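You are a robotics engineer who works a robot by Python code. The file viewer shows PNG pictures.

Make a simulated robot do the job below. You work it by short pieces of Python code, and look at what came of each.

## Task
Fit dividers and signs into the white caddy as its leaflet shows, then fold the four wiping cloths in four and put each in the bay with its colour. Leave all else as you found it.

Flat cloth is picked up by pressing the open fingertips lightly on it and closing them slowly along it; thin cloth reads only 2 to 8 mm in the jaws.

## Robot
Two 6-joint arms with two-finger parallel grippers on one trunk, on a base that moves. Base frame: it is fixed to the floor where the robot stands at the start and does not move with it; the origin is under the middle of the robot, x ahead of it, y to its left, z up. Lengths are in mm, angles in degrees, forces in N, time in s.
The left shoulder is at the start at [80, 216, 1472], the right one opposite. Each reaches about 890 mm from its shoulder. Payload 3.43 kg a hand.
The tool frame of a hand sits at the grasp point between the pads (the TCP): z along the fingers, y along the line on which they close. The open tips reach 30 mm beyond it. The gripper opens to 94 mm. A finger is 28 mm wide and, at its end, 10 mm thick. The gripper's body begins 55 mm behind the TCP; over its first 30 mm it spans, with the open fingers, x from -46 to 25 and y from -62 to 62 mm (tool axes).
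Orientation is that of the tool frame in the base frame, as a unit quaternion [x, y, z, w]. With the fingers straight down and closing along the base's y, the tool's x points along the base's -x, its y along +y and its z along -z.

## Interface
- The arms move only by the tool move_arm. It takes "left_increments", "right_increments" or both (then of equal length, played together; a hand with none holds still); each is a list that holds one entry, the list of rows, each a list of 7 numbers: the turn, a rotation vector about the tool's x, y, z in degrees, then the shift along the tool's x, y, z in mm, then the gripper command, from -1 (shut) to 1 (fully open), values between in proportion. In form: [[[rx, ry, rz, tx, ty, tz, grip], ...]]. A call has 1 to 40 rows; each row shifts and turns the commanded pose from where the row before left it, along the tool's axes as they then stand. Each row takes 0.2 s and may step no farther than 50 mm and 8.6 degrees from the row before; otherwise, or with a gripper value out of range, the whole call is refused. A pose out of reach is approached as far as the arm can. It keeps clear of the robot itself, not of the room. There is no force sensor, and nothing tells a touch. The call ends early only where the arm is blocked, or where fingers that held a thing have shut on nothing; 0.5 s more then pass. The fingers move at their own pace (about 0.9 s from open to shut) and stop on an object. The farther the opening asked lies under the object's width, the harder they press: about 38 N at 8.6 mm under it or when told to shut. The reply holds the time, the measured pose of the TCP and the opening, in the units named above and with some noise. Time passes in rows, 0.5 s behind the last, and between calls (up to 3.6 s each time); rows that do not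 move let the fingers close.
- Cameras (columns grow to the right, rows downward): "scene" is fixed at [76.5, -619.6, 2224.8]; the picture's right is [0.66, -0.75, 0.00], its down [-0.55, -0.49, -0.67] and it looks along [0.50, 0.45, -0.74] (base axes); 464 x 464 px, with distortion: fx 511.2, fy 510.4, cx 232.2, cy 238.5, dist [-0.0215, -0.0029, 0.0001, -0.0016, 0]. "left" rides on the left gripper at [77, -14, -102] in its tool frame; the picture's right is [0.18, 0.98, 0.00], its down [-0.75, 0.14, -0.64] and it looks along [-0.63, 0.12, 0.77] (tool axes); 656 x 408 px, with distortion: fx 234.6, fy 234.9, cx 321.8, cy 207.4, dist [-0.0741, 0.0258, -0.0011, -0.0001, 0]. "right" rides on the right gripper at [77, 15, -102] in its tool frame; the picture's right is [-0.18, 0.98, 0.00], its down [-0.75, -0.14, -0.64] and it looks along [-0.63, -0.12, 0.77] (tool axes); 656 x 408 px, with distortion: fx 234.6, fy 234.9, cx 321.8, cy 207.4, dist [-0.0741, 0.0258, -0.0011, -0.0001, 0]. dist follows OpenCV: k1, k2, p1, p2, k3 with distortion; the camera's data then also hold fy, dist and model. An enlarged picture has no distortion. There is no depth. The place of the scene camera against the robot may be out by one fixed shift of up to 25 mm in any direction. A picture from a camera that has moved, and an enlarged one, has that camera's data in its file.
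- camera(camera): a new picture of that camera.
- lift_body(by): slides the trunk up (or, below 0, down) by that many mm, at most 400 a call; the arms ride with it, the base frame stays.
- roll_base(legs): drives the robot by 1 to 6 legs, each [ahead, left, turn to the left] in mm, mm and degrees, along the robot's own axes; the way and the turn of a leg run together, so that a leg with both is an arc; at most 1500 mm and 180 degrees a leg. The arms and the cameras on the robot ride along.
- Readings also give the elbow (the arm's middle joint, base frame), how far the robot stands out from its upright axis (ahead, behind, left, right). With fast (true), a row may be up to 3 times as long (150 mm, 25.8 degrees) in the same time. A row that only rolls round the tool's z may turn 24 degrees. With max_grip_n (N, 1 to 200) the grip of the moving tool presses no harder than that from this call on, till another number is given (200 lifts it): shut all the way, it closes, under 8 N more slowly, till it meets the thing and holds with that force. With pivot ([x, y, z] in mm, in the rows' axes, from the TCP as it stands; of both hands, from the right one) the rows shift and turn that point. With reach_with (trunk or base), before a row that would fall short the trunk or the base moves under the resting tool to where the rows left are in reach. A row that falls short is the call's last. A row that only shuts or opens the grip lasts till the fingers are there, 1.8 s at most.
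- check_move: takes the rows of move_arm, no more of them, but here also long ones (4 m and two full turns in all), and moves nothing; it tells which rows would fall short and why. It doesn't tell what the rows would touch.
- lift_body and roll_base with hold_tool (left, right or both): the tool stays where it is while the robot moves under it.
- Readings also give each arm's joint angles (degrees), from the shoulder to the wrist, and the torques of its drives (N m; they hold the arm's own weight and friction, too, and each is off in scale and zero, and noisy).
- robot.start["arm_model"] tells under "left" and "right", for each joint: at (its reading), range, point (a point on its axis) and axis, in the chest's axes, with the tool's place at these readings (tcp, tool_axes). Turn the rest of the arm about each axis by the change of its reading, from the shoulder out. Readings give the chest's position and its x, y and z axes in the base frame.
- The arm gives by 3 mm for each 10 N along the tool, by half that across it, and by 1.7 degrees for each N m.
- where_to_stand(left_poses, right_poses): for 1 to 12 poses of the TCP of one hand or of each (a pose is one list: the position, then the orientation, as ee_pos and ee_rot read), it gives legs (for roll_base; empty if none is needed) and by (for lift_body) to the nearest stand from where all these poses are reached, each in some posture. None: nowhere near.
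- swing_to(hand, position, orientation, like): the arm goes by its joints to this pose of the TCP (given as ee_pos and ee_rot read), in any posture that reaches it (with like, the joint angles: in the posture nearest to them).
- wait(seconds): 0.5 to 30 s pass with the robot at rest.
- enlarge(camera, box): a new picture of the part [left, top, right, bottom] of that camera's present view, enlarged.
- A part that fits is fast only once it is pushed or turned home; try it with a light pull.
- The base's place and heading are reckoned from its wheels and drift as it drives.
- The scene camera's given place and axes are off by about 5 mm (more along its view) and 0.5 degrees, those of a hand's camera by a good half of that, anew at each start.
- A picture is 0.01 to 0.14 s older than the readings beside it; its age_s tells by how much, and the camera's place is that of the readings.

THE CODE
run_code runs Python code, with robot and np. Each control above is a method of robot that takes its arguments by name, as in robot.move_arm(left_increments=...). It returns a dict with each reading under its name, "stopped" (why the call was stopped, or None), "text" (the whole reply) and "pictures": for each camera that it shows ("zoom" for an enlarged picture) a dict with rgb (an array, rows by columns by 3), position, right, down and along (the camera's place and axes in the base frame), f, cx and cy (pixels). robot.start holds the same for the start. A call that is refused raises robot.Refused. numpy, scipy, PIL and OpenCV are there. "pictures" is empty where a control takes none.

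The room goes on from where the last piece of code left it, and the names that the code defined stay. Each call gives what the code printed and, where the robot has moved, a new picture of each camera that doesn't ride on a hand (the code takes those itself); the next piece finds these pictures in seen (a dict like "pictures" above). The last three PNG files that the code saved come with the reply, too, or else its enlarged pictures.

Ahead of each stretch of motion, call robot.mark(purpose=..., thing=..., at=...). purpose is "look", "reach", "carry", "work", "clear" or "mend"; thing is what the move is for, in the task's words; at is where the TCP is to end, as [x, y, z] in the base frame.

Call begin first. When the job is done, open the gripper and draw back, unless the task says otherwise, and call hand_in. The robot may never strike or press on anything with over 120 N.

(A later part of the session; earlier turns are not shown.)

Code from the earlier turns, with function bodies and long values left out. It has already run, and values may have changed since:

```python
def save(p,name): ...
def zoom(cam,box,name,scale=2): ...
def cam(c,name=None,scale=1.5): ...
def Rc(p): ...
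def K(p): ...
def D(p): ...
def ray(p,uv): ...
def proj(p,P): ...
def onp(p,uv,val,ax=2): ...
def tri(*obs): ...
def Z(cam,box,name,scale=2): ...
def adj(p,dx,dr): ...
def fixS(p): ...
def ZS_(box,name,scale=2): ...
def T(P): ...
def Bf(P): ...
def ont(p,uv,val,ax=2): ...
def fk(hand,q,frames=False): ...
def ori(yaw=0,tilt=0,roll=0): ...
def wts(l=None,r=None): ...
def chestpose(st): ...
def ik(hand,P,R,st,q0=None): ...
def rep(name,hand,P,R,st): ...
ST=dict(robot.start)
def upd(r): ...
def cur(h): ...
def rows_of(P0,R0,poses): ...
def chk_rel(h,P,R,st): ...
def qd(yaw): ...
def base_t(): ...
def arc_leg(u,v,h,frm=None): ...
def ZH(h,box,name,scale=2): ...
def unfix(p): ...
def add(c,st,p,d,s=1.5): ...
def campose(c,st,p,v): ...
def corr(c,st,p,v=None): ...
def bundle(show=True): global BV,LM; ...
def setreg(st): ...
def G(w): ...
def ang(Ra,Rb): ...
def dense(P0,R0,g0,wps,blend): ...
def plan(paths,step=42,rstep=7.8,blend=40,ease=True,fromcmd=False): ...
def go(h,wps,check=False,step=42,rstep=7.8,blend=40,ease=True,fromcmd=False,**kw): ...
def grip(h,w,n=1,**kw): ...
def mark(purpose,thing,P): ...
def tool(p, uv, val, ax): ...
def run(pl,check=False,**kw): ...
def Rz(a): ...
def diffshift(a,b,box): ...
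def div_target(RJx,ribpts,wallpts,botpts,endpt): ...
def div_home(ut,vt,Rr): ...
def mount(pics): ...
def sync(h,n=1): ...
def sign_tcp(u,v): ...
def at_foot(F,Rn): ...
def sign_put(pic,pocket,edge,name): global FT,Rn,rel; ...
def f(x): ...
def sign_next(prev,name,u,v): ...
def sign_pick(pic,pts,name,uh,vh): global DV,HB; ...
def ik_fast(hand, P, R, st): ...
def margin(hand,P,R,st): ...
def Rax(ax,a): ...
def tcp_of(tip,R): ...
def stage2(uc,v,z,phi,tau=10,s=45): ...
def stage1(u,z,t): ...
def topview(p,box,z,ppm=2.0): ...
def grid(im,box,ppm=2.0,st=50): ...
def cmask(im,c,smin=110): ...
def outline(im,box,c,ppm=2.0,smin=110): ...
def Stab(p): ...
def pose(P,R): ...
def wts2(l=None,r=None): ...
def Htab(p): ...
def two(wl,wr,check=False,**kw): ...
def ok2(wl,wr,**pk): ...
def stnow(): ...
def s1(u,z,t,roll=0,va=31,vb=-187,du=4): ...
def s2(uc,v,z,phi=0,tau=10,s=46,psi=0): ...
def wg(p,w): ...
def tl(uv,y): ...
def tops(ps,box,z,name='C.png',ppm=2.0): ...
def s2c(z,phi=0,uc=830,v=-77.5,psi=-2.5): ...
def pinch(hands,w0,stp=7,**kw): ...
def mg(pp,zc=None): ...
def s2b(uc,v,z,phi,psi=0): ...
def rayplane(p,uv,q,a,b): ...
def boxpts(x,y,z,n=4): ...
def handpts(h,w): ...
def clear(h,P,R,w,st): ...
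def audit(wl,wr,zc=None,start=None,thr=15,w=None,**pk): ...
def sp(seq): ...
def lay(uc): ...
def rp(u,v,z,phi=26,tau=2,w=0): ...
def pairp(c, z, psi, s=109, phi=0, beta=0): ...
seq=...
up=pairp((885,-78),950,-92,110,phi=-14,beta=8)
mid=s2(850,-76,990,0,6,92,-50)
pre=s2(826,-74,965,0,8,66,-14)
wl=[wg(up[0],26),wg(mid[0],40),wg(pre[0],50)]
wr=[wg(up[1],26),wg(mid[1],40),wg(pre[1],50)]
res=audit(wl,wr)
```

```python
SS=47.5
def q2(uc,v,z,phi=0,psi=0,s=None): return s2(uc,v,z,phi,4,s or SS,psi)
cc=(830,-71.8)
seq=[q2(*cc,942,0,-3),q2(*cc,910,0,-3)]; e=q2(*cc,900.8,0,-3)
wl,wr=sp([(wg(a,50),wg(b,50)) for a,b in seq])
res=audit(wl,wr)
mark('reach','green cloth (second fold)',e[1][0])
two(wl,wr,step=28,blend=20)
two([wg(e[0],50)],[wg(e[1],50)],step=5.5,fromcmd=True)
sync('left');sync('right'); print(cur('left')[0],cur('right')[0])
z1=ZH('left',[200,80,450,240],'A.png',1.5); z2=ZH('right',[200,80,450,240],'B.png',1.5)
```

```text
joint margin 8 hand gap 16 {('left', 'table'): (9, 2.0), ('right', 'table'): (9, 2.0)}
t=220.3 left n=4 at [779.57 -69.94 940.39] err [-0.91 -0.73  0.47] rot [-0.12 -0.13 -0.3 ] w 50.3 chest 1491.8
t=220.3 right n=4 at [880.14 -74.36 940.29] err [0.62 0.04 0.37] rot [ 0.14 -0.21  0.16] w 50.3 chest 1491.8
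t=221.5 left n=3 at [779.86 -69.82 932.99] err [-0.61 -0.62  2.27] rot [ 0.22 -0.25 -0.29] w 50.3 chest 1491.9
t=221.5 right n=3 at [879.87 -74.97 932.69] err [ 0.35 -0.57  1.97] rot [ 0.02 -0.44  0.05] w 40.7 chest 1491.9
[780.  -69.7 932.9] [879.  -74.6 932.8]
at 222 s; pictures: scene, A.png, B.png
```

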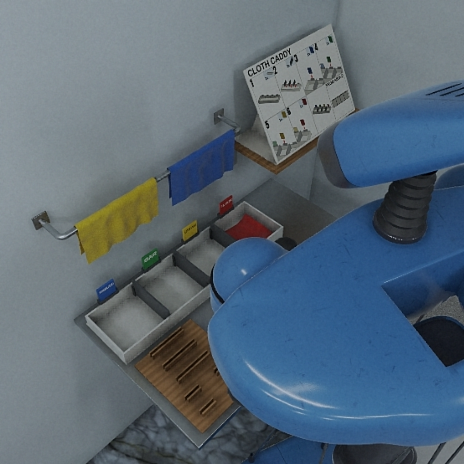

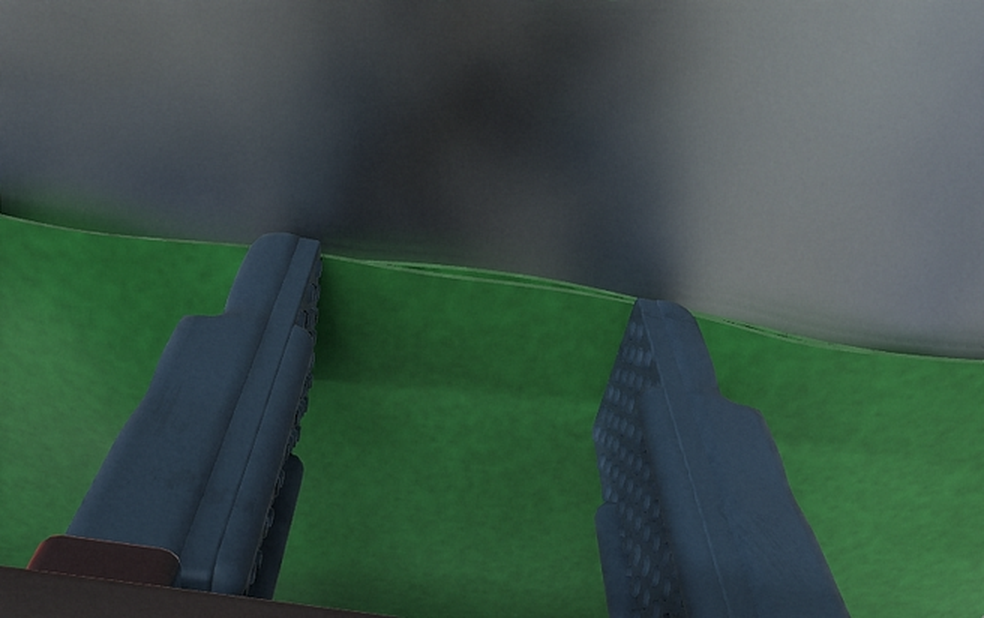

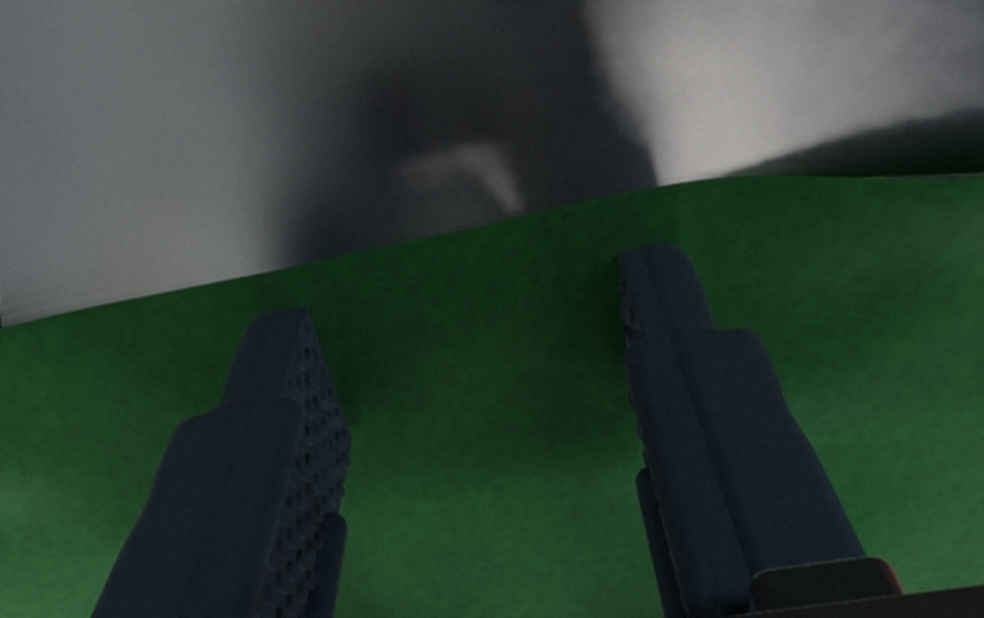

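```python
mark('work','green cloth (second fold)',e[1][0])
pinch(['left','right'],50,max_grip_n=25)
z1=ZH('left',[130,60,520,260],'A.png',1.5); z2=ZH('right',[130,60,520,260],'B.png',1.5)
```

```text
t=225.7 left w 10.0 [780.8 -69.9 933.1] None
t=225.7 right w 5.2 [878.9 -74.5 934.5] None
at 226 s; pictures: scene, A.png, B.png
```

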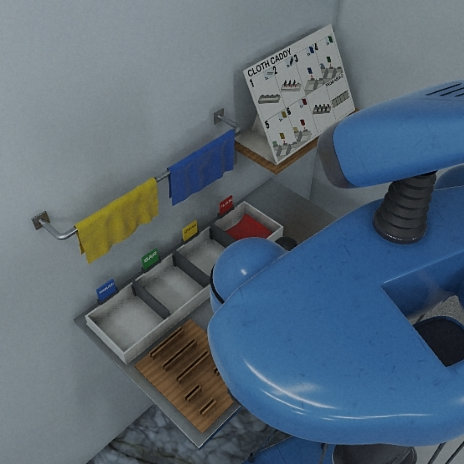

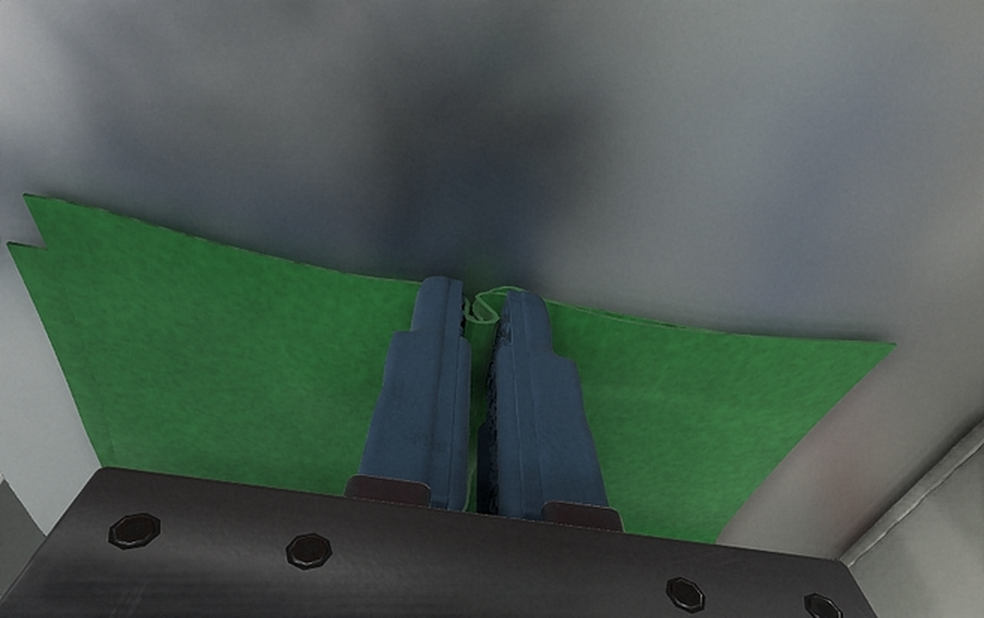

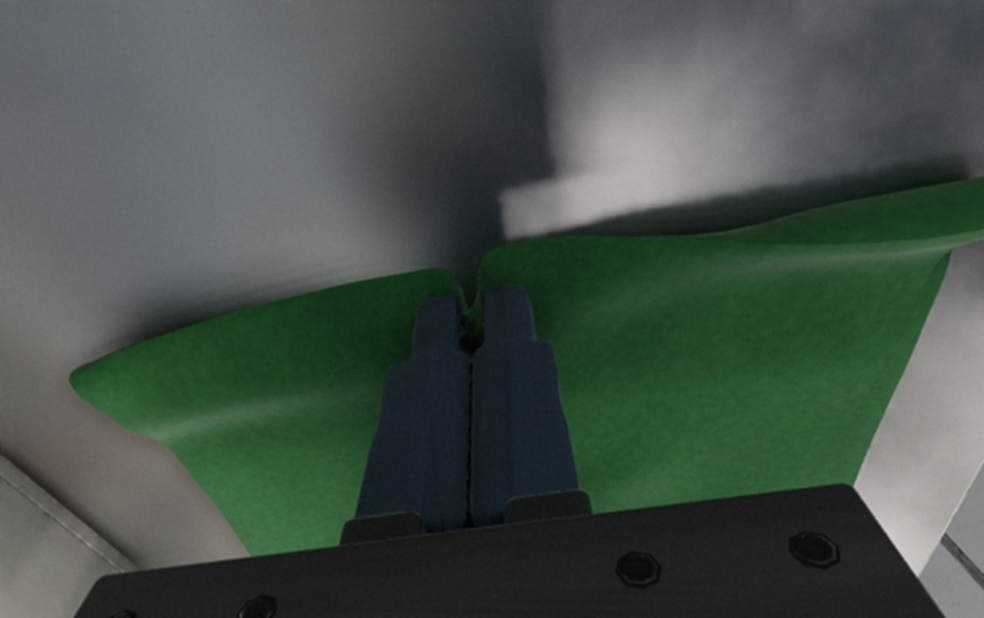

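```python
gl=ZH('left',[0,0,656,408],'A.png',1.5); gr=ZH('right',[0,0,656,408],'B.png',1.5)
tops([gl,gr],(700,-250,960,90),903,'C.png',2)
```

```text
at 226 s; pictures: A.png, B.png, C.png
```

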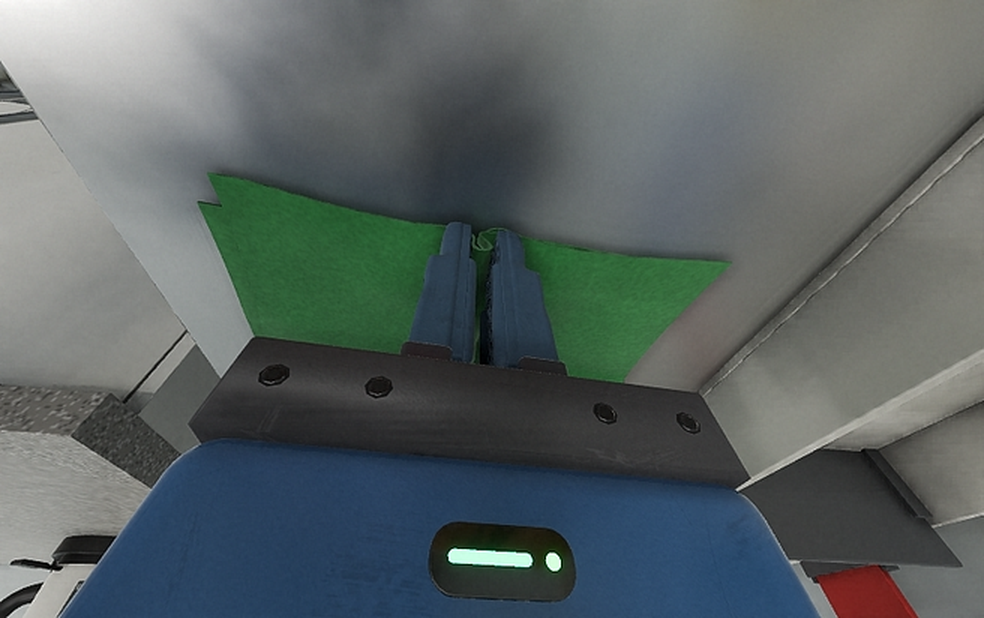

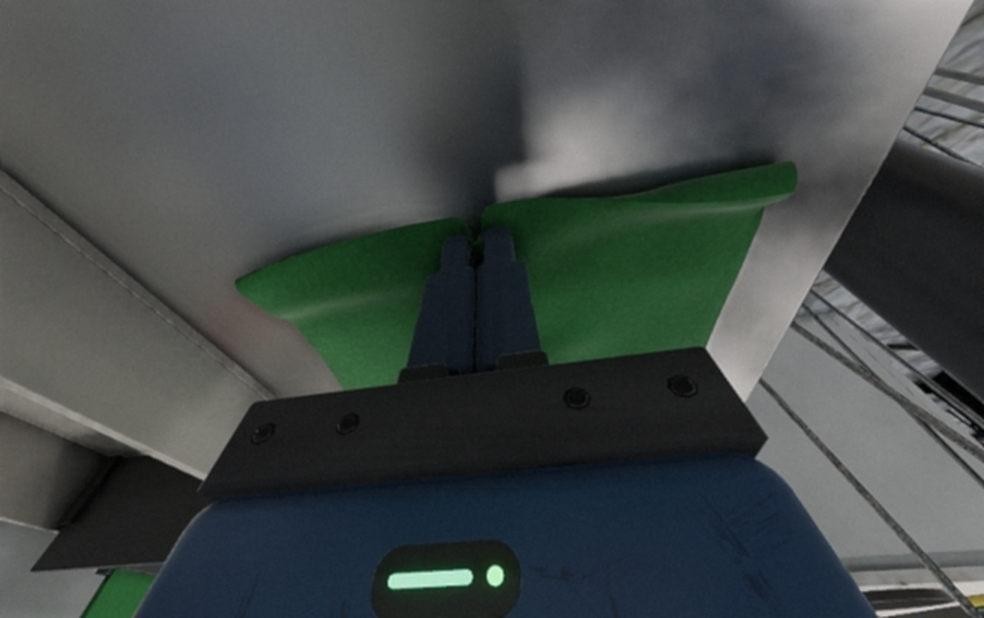

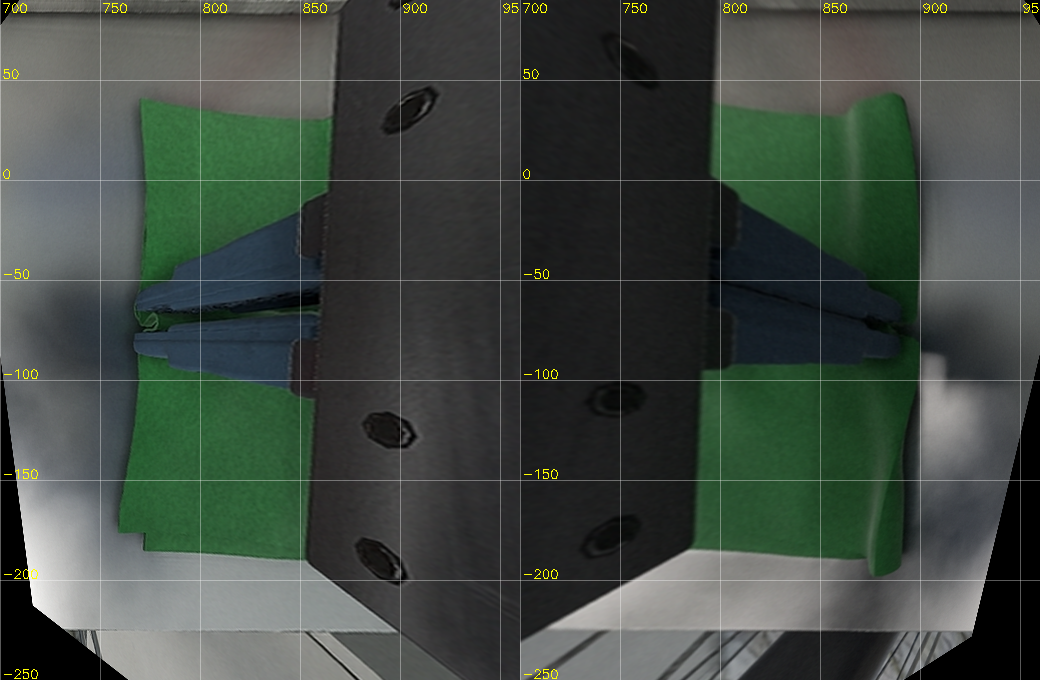

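```python
uc=671
path=[q2(830,-72,940,3,-3),q2(815,-62,1045,20,-3),q2(745,-10,1085,32,-1),q2(uc,60,1092,38),q2(uc,140,1090,45),q2(uc,140,1034,45),q2(uc,243,1034,55),q2(uc,230,1021,50),q2(uc,205,1002,43),q2(uc,160,955,26),q2(uc,122,917,6),q2(uc,140,975,26),q2(uc,120,1015,28)]
for zc in (1492,1470,1446,1425,1405):
    st=(*base_t(),zc); print(zc,[(round(margin('left',*p[0],st)),round(margin('right',*p[1],st))) for p in path])
```

```text
1492 [(16, 14), (9, 13), (13, 22), (12, 32), (23, 46), (31, 55), (48, 24), (47, 25), (46, 27), (39, 20), (24, 0), (34, 34), (29, 38)]
1470 [(12, 10), (5, 9), (10, 18), (10, 28), (21, 42), (28, 51), (44, 29), (44, 30), (43, 33), (35, 26), (20, 5), (31, 39), (25, 34)]
1446 [(7, 6), (0, 5), (6, 13), (7, 24), (18, 38), (24, 47), (41, 35), (40, 36), (39, 39), (30, 32), (16, 11), (26, 37), (21, 31)]
1425 [(4, 2), (-4, 0), (2, 9), (5, 20), (16, 35), (22, 44), (38, 40), (38, 40), (36, 43), (27, 36), (12, 15), (23, 34), (17, 27)]
1405 [(0, -1), (-8, -4), (-2, 6), (3, 17), (14, 32), (19, 41), (36, 44), (35, 45), (34, 47), (23, 36), (9, 20), (19, 31), (13, 24)]
at 226 s; pictures: none, as the robot has not moved
```

```python
def shut(seq): return sp([((a[0],a[1],-1.),(b[0],b[1],-1.)) for a,b in seq])
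seq=[q2(830,-72,945,3,-3),q2(822,-66,1045,20,-3),q2(750,-20,1088,32,-1),q2(uc+3,35,1094,38),q2(uc,140,1092,45)]
wl,wr=shut(seq)
res=audit(wl,wr)
assert all(k[1]=='table' for k in res)
if ok2(wl,wr,step=27,rstep=6):
    mark('carry','green cloth',seq[-1][1][0])
    two(wl,wr,step=27,rstep=6)
    gl=ZH('left',[0,0,656,408],'A.png',1.5); gr=ZH('right',[0,0,656,408],'B.png',1.5); ZS_([80,190,240,350],'C.png',2)
```

```text
joint margin 10 hand gap 15 {('left', 'table'): (2, 0.0), ('right', 'table'): (4, 0.0)}
17 every row is in reach
t=229.9 left n=17 at [ 621.19  119.6  1111.19] err [-0.22  0.76 -1.97] rot [-0.42 -0.08 -0.34] w 10.0 chest 1491.8
t=229.9 right n=17 at [ 721.49  118.27 1109.59] err [ 0.9  -0.57 -3.57] rot [-0.04 -0.12 -0.06] w 3.7 chest 1491.8
at 231 s; pictures: scene, A.png, B.png, C.png
```

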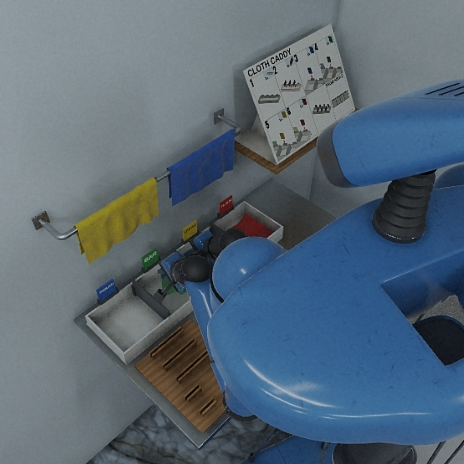

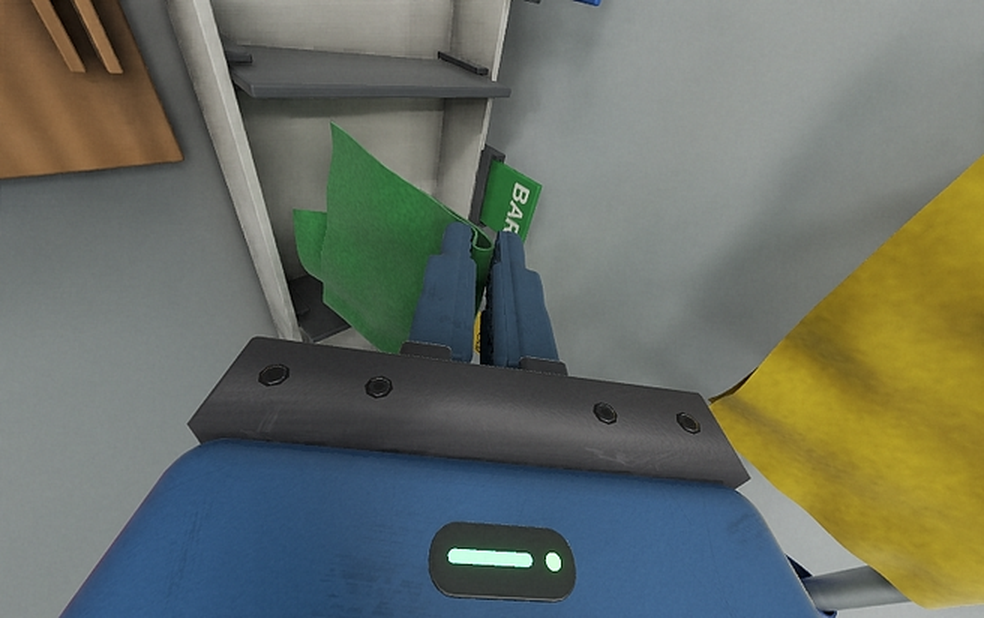

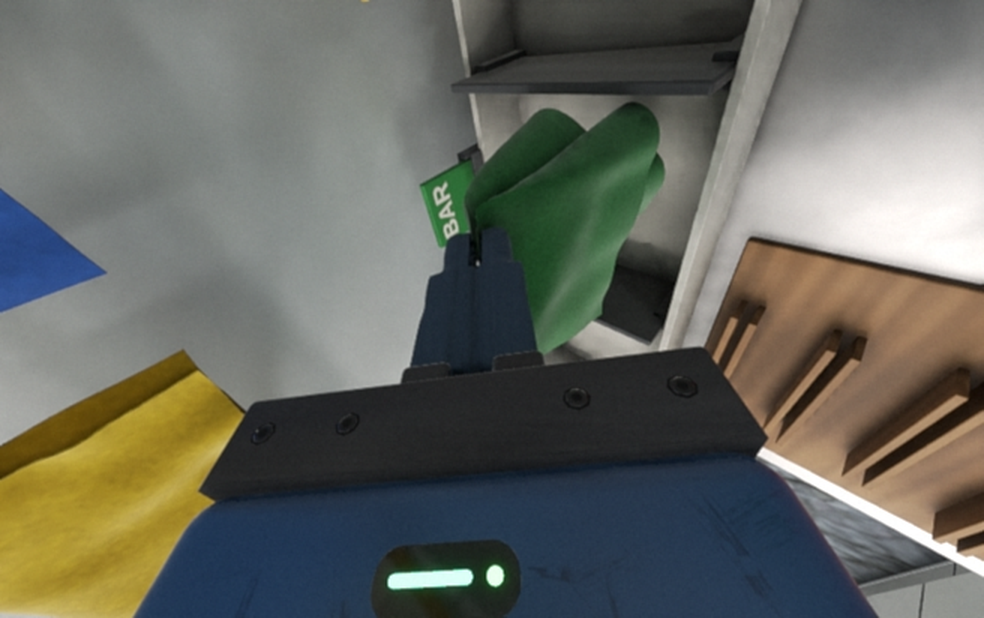

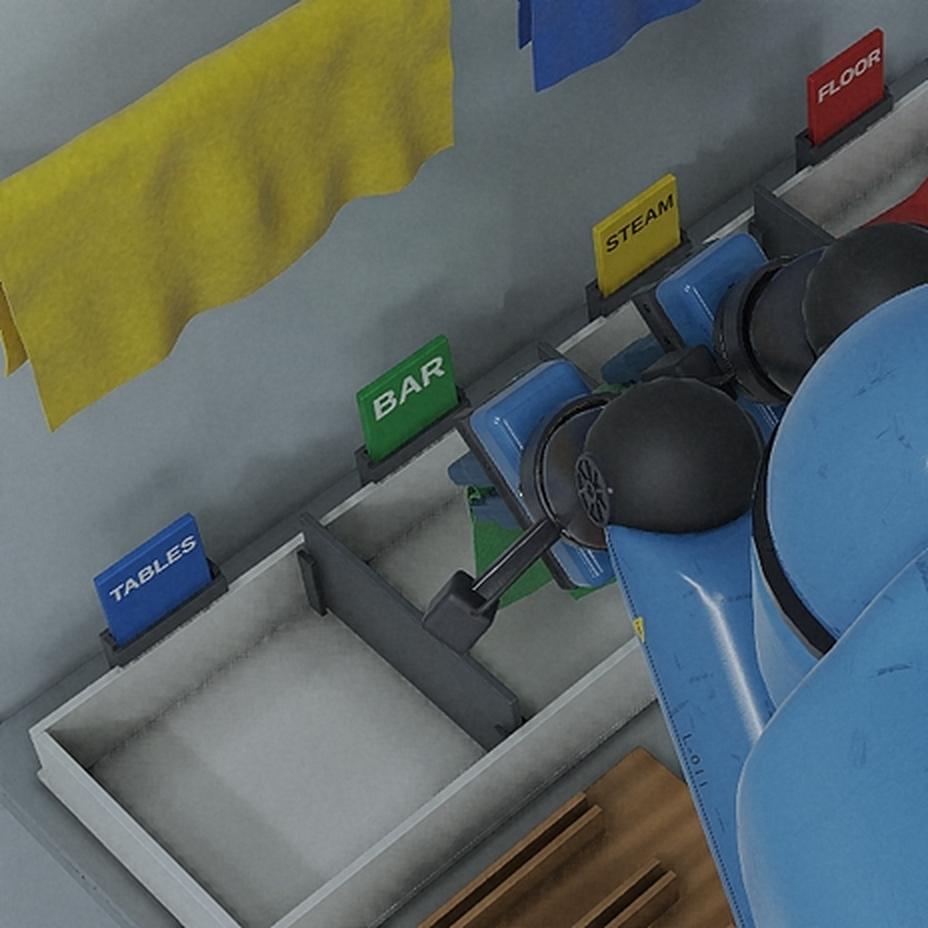

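```python
z1=ZH('left',[170,60,350,250],'A.png',1.5); z2=ZH('right',[290,50,470,250],'B.png',1.5); zs=ZS_([145,255,205,315],'C.png',2)
print(z1['rgb'].shape,z2['rgb'].shape,zs['rgb'].shape, Htab(z1)['position'],Htab(z2)['position'])
```

```text
(618, 984, 3) (618, 984, 3) (928, 928, 3) [ 537.4   43.1 1170.3] [ 803.7   40.7 1165.8]
at 232 s; pictures: A.png, B.png, C.png
```

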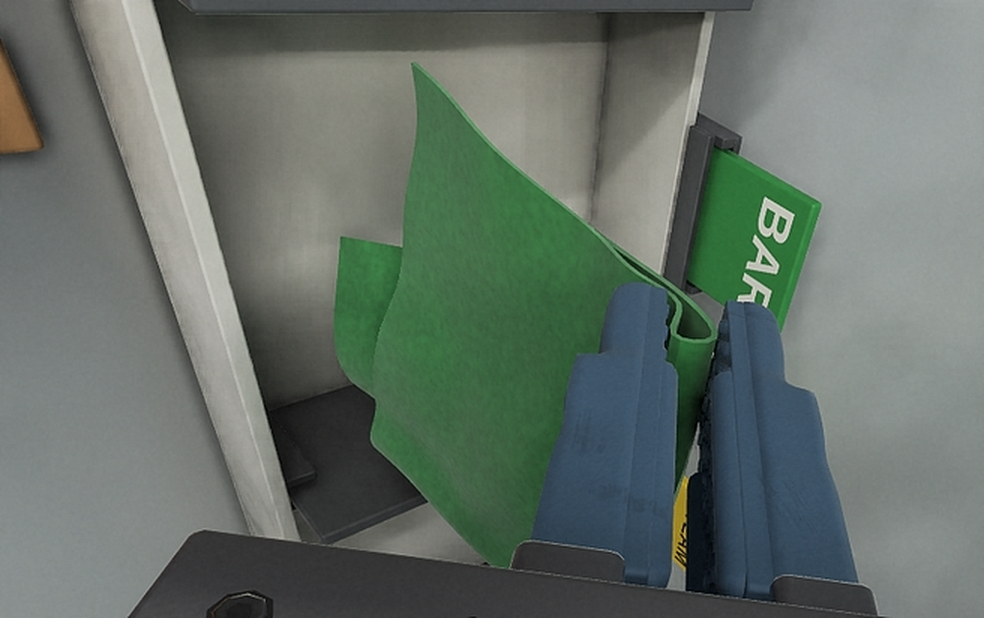

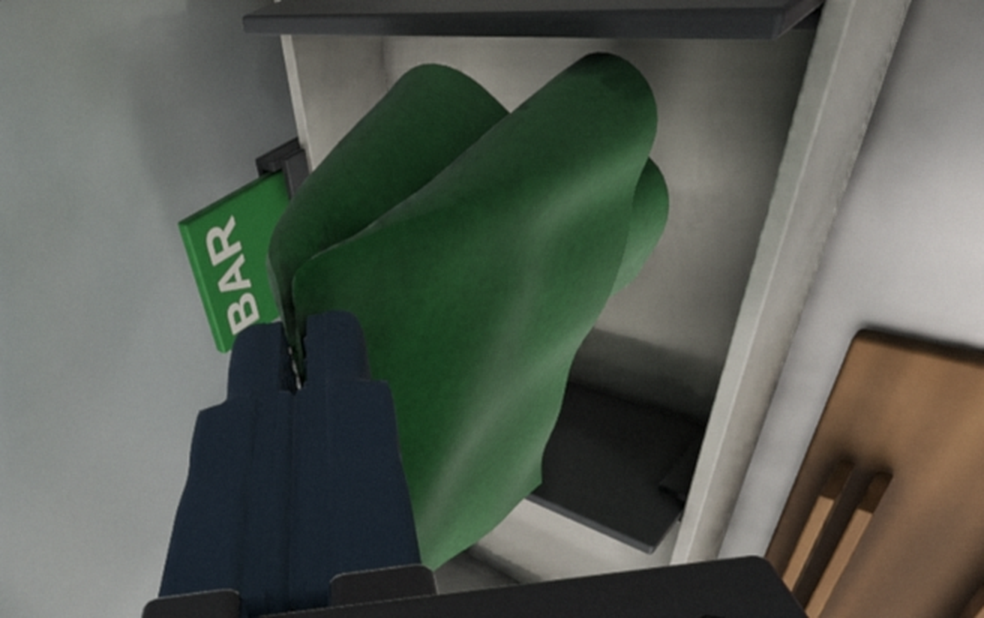

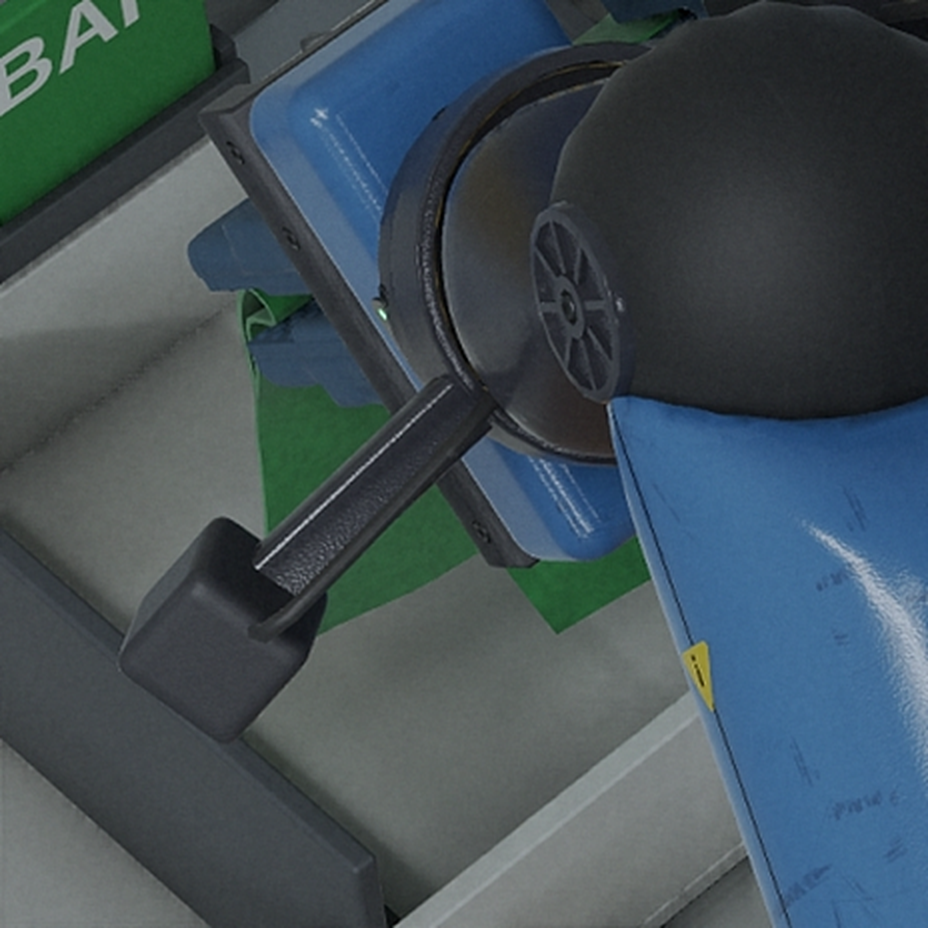

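```python
L=Htab(z1);Rr=Htab(z2);S_=corr('S',0,zs)
print('odd corner',tri((L,(342,237)),(S_,(556,632))))
print('front corner',tri((L,(414,63)),(Rr,(541,484))))
print('near spine end', tri((L,(373,440)),(Rr,(620,60))))
print('third bulge', tri((L,(342,365)),(Rr,(660,185))))
for z in (990,970,950,930): print(z,onp(L,(342,237),z),onp(Rr,(660,185),z),onp(Rr,(430,66),z),onp(Rr,(605,55),z))
```

```text
odd corner (array([669.6, 134.1, 937. ]), [0.1, 0.1])
front corner (array([601.7, 139.7, 984.4]), [0.1, 0.1])
near spine end (array([742.9, 131.6, 958.4]), [5.8, 5.8])
third bulge (array([708.2, 122.9, 952.2]), [1.6, 1.6])
990 [639.6 113.4 990. ] [724.9 109.8 990. ] [749.5 177.4 990. ] [752.8 126.8 990. ]
970 [650.9 121.3 970. ] [716.  117.6 970. ] [743.3 192.9 970. ] [747.  136.6 970. ]
950 [662.3 129.1 950. ] [707.  125.5 950. ] [737.1 208.5 950. ] [741.2 146.4 950. ]
930 [673.6 136.9 930. ] [698.  133.4 930. ] [730.9 224.  930. ] [735.4 156.2 930. ]
at 232 s; pictures: none, as the robot has not moved
```

```python
st=(*base_t(),ST['chest position'][2])
for u in (900,960,1020):
  for v in (-90,-50):
    for z in (1150,1200):
        print(u,v,z,[(ph,round(margin('left',*q2(u+47,v,z,ph)[0],st)),round(margin('right',*q2(u+47,v,z,ph)[1],st))) for ph in (25,35,45,55)])
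print('L only with yaw/tilt')
for u in (960,1020):
  for z in (1150,1200):
    print(u,z,[(tau,ph,round(margin('left',tcp_of([u,-75,z],Rax([1,0,0],ph)@ori(-90,tau)),Rax([1,0,0],ph)@ori(-90,tau),st))) for tau in (20,40,60) for ph in (0,20)])
```

```text
900 -90 1150 [(25, -5, -4), (35, 1, 8), (45, 7, 6), (55, 13, 7)]
900 -90 1200 [(25, -12, -14), (35, -6, -3), (45, 2, 1), (55, 8, 1)]
900 -50 1150 [(25, -2, -2), (35, 4, 10), (45, 11, 12), (55, 17, 12)]
900 -50 1200 [(25, -9, -11), (35, -3, 0), (45, 5, 7), (55, 12, 6)]
960 -90 1150 [(25, -1, -5), (35, 4, 6), (45, 10, 12), (55, 15, 12)]
960 -90 1200 [(25, -7, -14), (35, -2, -3), (45, 5, 7), (55, 11, 7)]
960 -50 1150 [(25, 2, -2), (35, 7, 8), (45, 13, 17), (55, 19, 17)]
960 -50 1200 [(25, -5, -10), (35, 1, 0), (45, 8, 11), (55, 14, 12)]
1020 -90 1150 [(25, 4, -4), (35, 9, 5), (45, 13, 16), (55, 18, 20)]
1020 -90 1200 [(25, -2, -12), (35, 3, -3), (45, 8, 8), (55, 14, 15)]
1020 -50 1150 [(25, 7, -1), (35, 12, 8), (45, 17, 19), (55, 22, 24)]
1020 -50 1200 [(25, 1, -9), (35, 6, 0), (45, 12, 11), (55, 17, 19)]
L only with yaw/tilt
960 1150 [(20, 0, 1), (20, 20, 9), (40, 0, 19), (40, 20, 27), (60, 0, 30), (60, 20, 27)]
960 1200 [(20, 0, -6), (20, 20, 1), (40, 0, 12), (40, 20, 20), (60, 0, 25), (60, 20, 22)]
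1020 1150 [(20, 0, 7), (20, 20, 13), (40, 0, 24), (40, 20, 32), (60, 0, 40), (60, 20, 36)]
1020 1200 [(20, 0, 0), (20, 20, 6), (40, 0, 17), (40, 20, 24), (60, 0, 35), (60, 20, 31)]
at 232 s; pictures: none, as the robot has not moved
```

```python
seq=[q2(671,128,1140,48),q2(700,30,1152,48),q2(880,-35,1180,47),q2(1067,-55,1196,45)]
wl,wr=shut(seq)
res=audit(wl,wr)
assert not res
if ok2(wl,wr,step=34,rstep=6):
    mark('mend','green cloth (inner layer not held)',seq[-1][1][0])
    two(wl,wr,step=34,rstep=6)
    gl=ZH('left',[0,0,656,408],'A.png',1.5); gr=ZH('right',[0,0,656,408],'B.png',1.5)
```

```text
joint margin 5 hand gap 16 {}
17 left hand would fall short: row 15, 16, 17 (row 15: the arm would meet the robot's body; short by 15.0 mm and 0.0 degrees; no clear posture reaches the last pose from here; it does with the base -100.0 mm ahead and 0.0 to the left and the trunk moved by -150.0; with reach_with the robot looks for a place from which the rows are in reach)
at 232 s; pictures: scene
```

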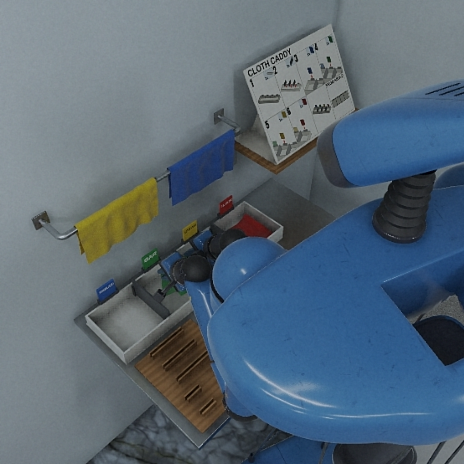

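```python
for end in [(1010,-30,1192,45),(1040,-10,1192,43),(990,-50,1192,45)]:
    seq=[q2(671,128,1140,48),q2(700,40,1152,48),q2(860,-5,1178,47),q2(*end)]
    wl,wr=shut(seq); res=audit(wl,wr); ok2(wl,wr,step=34,rstep=6)
```

```text
joint margin 6 hand gap 16 {}
15 every row is in reach
joint margin 6 hand gap 16 {}
16 every row is in reach
joint margin 6 hand gap 16 {}
14 every row is in reach
at 232 s; pictures: scene
```

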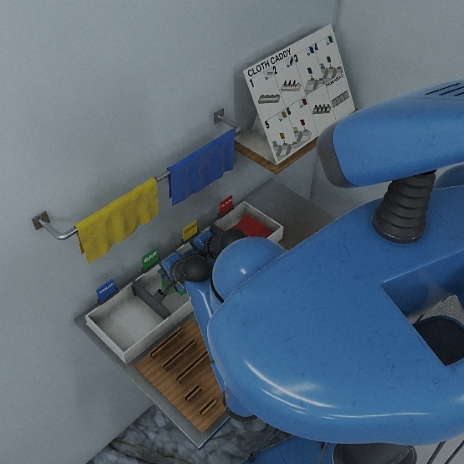

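```python
seq=[q2(671,128,1140,48),q2(700,40,1152,48),q2(860,-10,1178,47),q2(1028,-32,1193,45)]
wl,wr=shut(seq); res=audit(wl,wr)
assert not res
if ok2(wl,wr,step=34,rstep=6):
    mark('mend','green cloth (inner layer not held)',seq[-1][1][0])
    two(wl,wr,step=34,rstep=6)
    gl=ZH('left',[0,0,656,408],'A.png',1.5); gr=ZH('right',[0,0,656,408],'B.png',1.5)
    Lc=cur('left')
    wr=[rp(1100,-45,1185,42,8,42),rp(1135,-55,1120,20,26,42),rp(1125,-50,1050,5,34,42)]
    wl=[(Lc[0],Lc[1],-1.)]*3
    print(audit(wl,wr)); go('right',wr,check=True)
```

```text
joint margin 6 hand gap 16 {}
15 every row is in reach
t=236.0 left n=15 at [ 979.97  -51.28 1211.29] err [ 1.56  1.89 -2.87] rot [0.18 0.34 0.47] w 10.0 chest 1491.8
t=236.0 right n=15 at [1077.5   -53.25 1212.99] err [-0.09 -0.09 -1.17] rot [-0.04 -0.06  0.09] w 3.7 chest 1491.8
joint margin -7 hand gap 14 {}
{}
8 rows: right hand would fall short: row 4, 5, 6 (row 4: joint 5 at its end (1 is at the shoulder); short by 8.0 mm and 4.0 degrees; no clear posture reaches the last pose from here; it does with the tool turned by [12.0, 0.0, -8.0] degrees about the base axes; with reach_with the robot looks for a place from which the rows are in reach)
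at 236 s; pictures: scene, A.png, B.png
```

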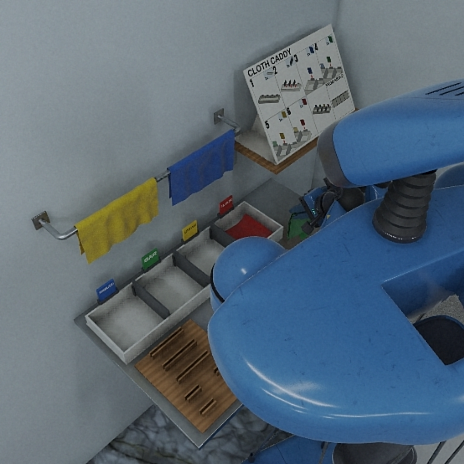

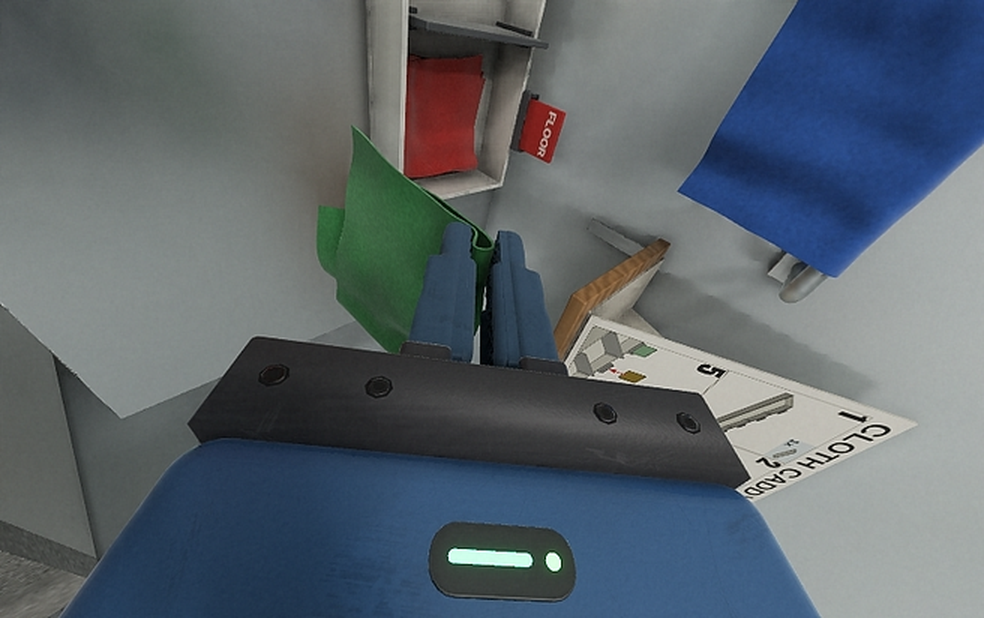

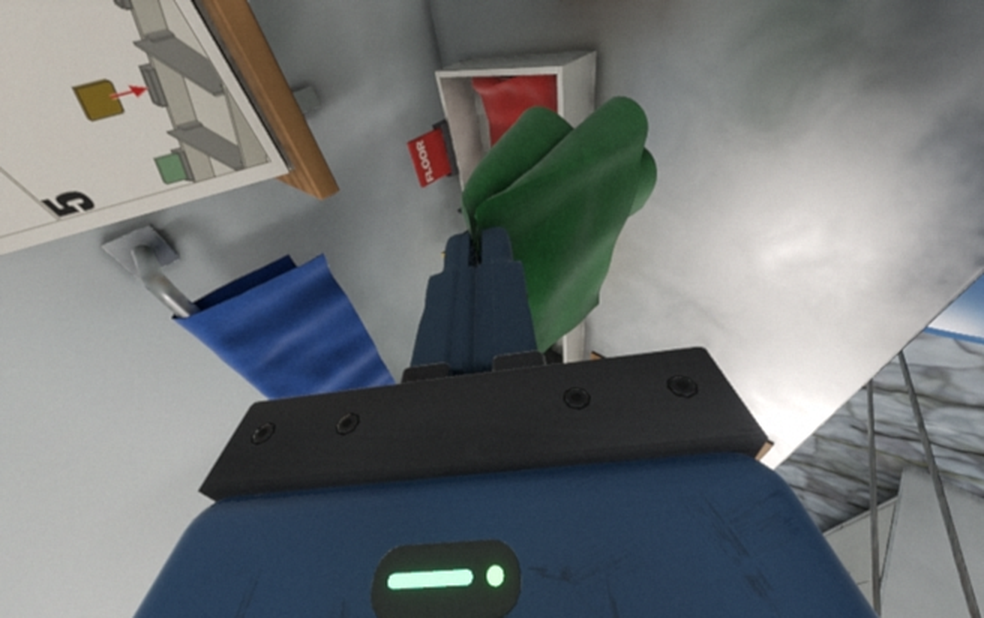

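```python
blueL,blueR=gl,gr
wr=[rp(1100,-45,1186,43,8,42),rp(1130,-55,1130,36,18,42),rp(1115,-55,1060,24,24,42)]
print(audit(wl,wr)); pl_=plan({'right':wr}); t=robot.check_move(right_increments=[rows_of(*pl_['right'])])['text']; print(t)
if 'fall short' not in t:
    mark('mend','green cloth (let it hang out)',wr[-1][0])
    grip('right',42)
    go('right',wr)
    gl=ZH('left',[0,0,656,408],'A.png',1.5); gr=ZH('right',[0,0,656,408],'B.png',1.5)
```

```text
joint margin 4 hand gap 14 {}
{}
every row is in reach
t=237.3 right w 41.4 [1078.   -53.  1212.9] None
t=239.0 right n=6 at [1127.09  -66.86 1084.29] err [-0.11 -0.72 -0.74] rot [-0.25  0.14 -0.16] w 41.4 chest 1491.8
at 240 s; pictures: scene, A.png, B.png
```

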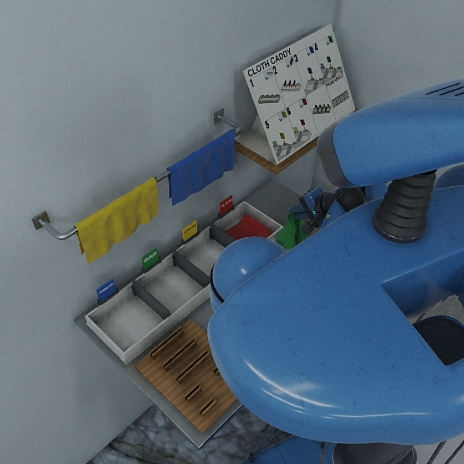

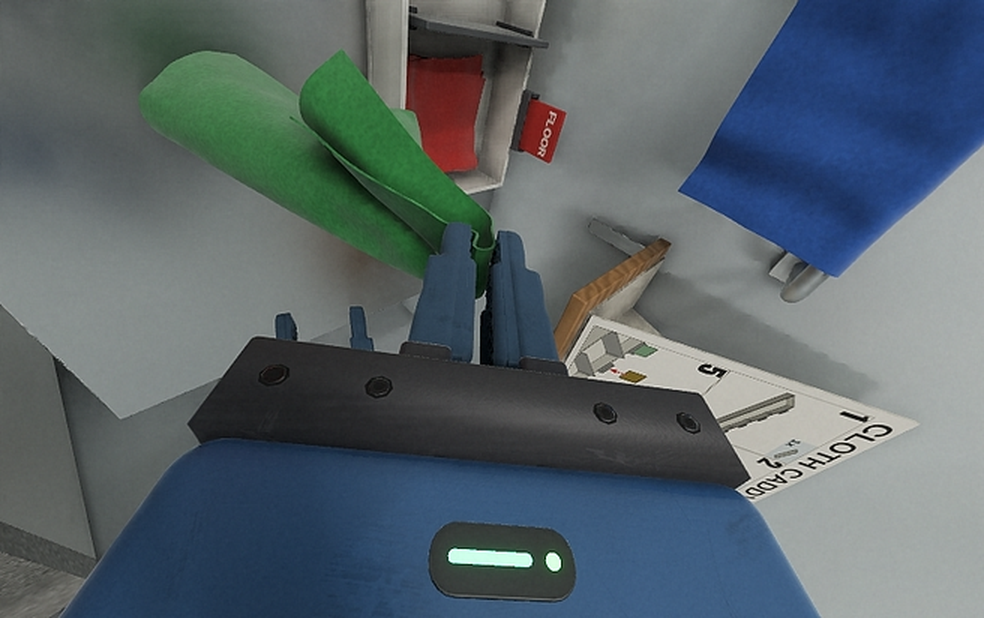

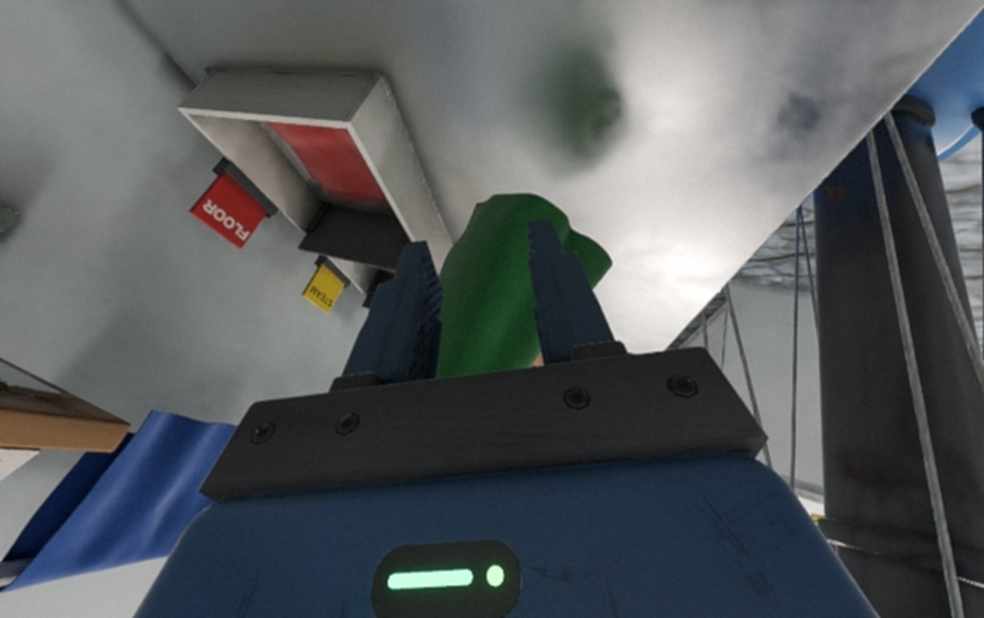

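```python
z1=ZH('left',[80,20,360,210],'A.png',1.5); z2=ZH('right',[260,110,440,260],'B.png',1.5); zs=ZS_([255,180,335,260],'C.png',2)
print(Htab(z1)['position'],Htab(z2)['position'],corr('S',0,zs)['position'])
```

```text
[ 898.1 -130.  1270.1] [1237.2 -105.1 1133.8] [ 112.7 -625.5 2220.5]
at 245 s; pictures: A.png, B.png, C.png
```

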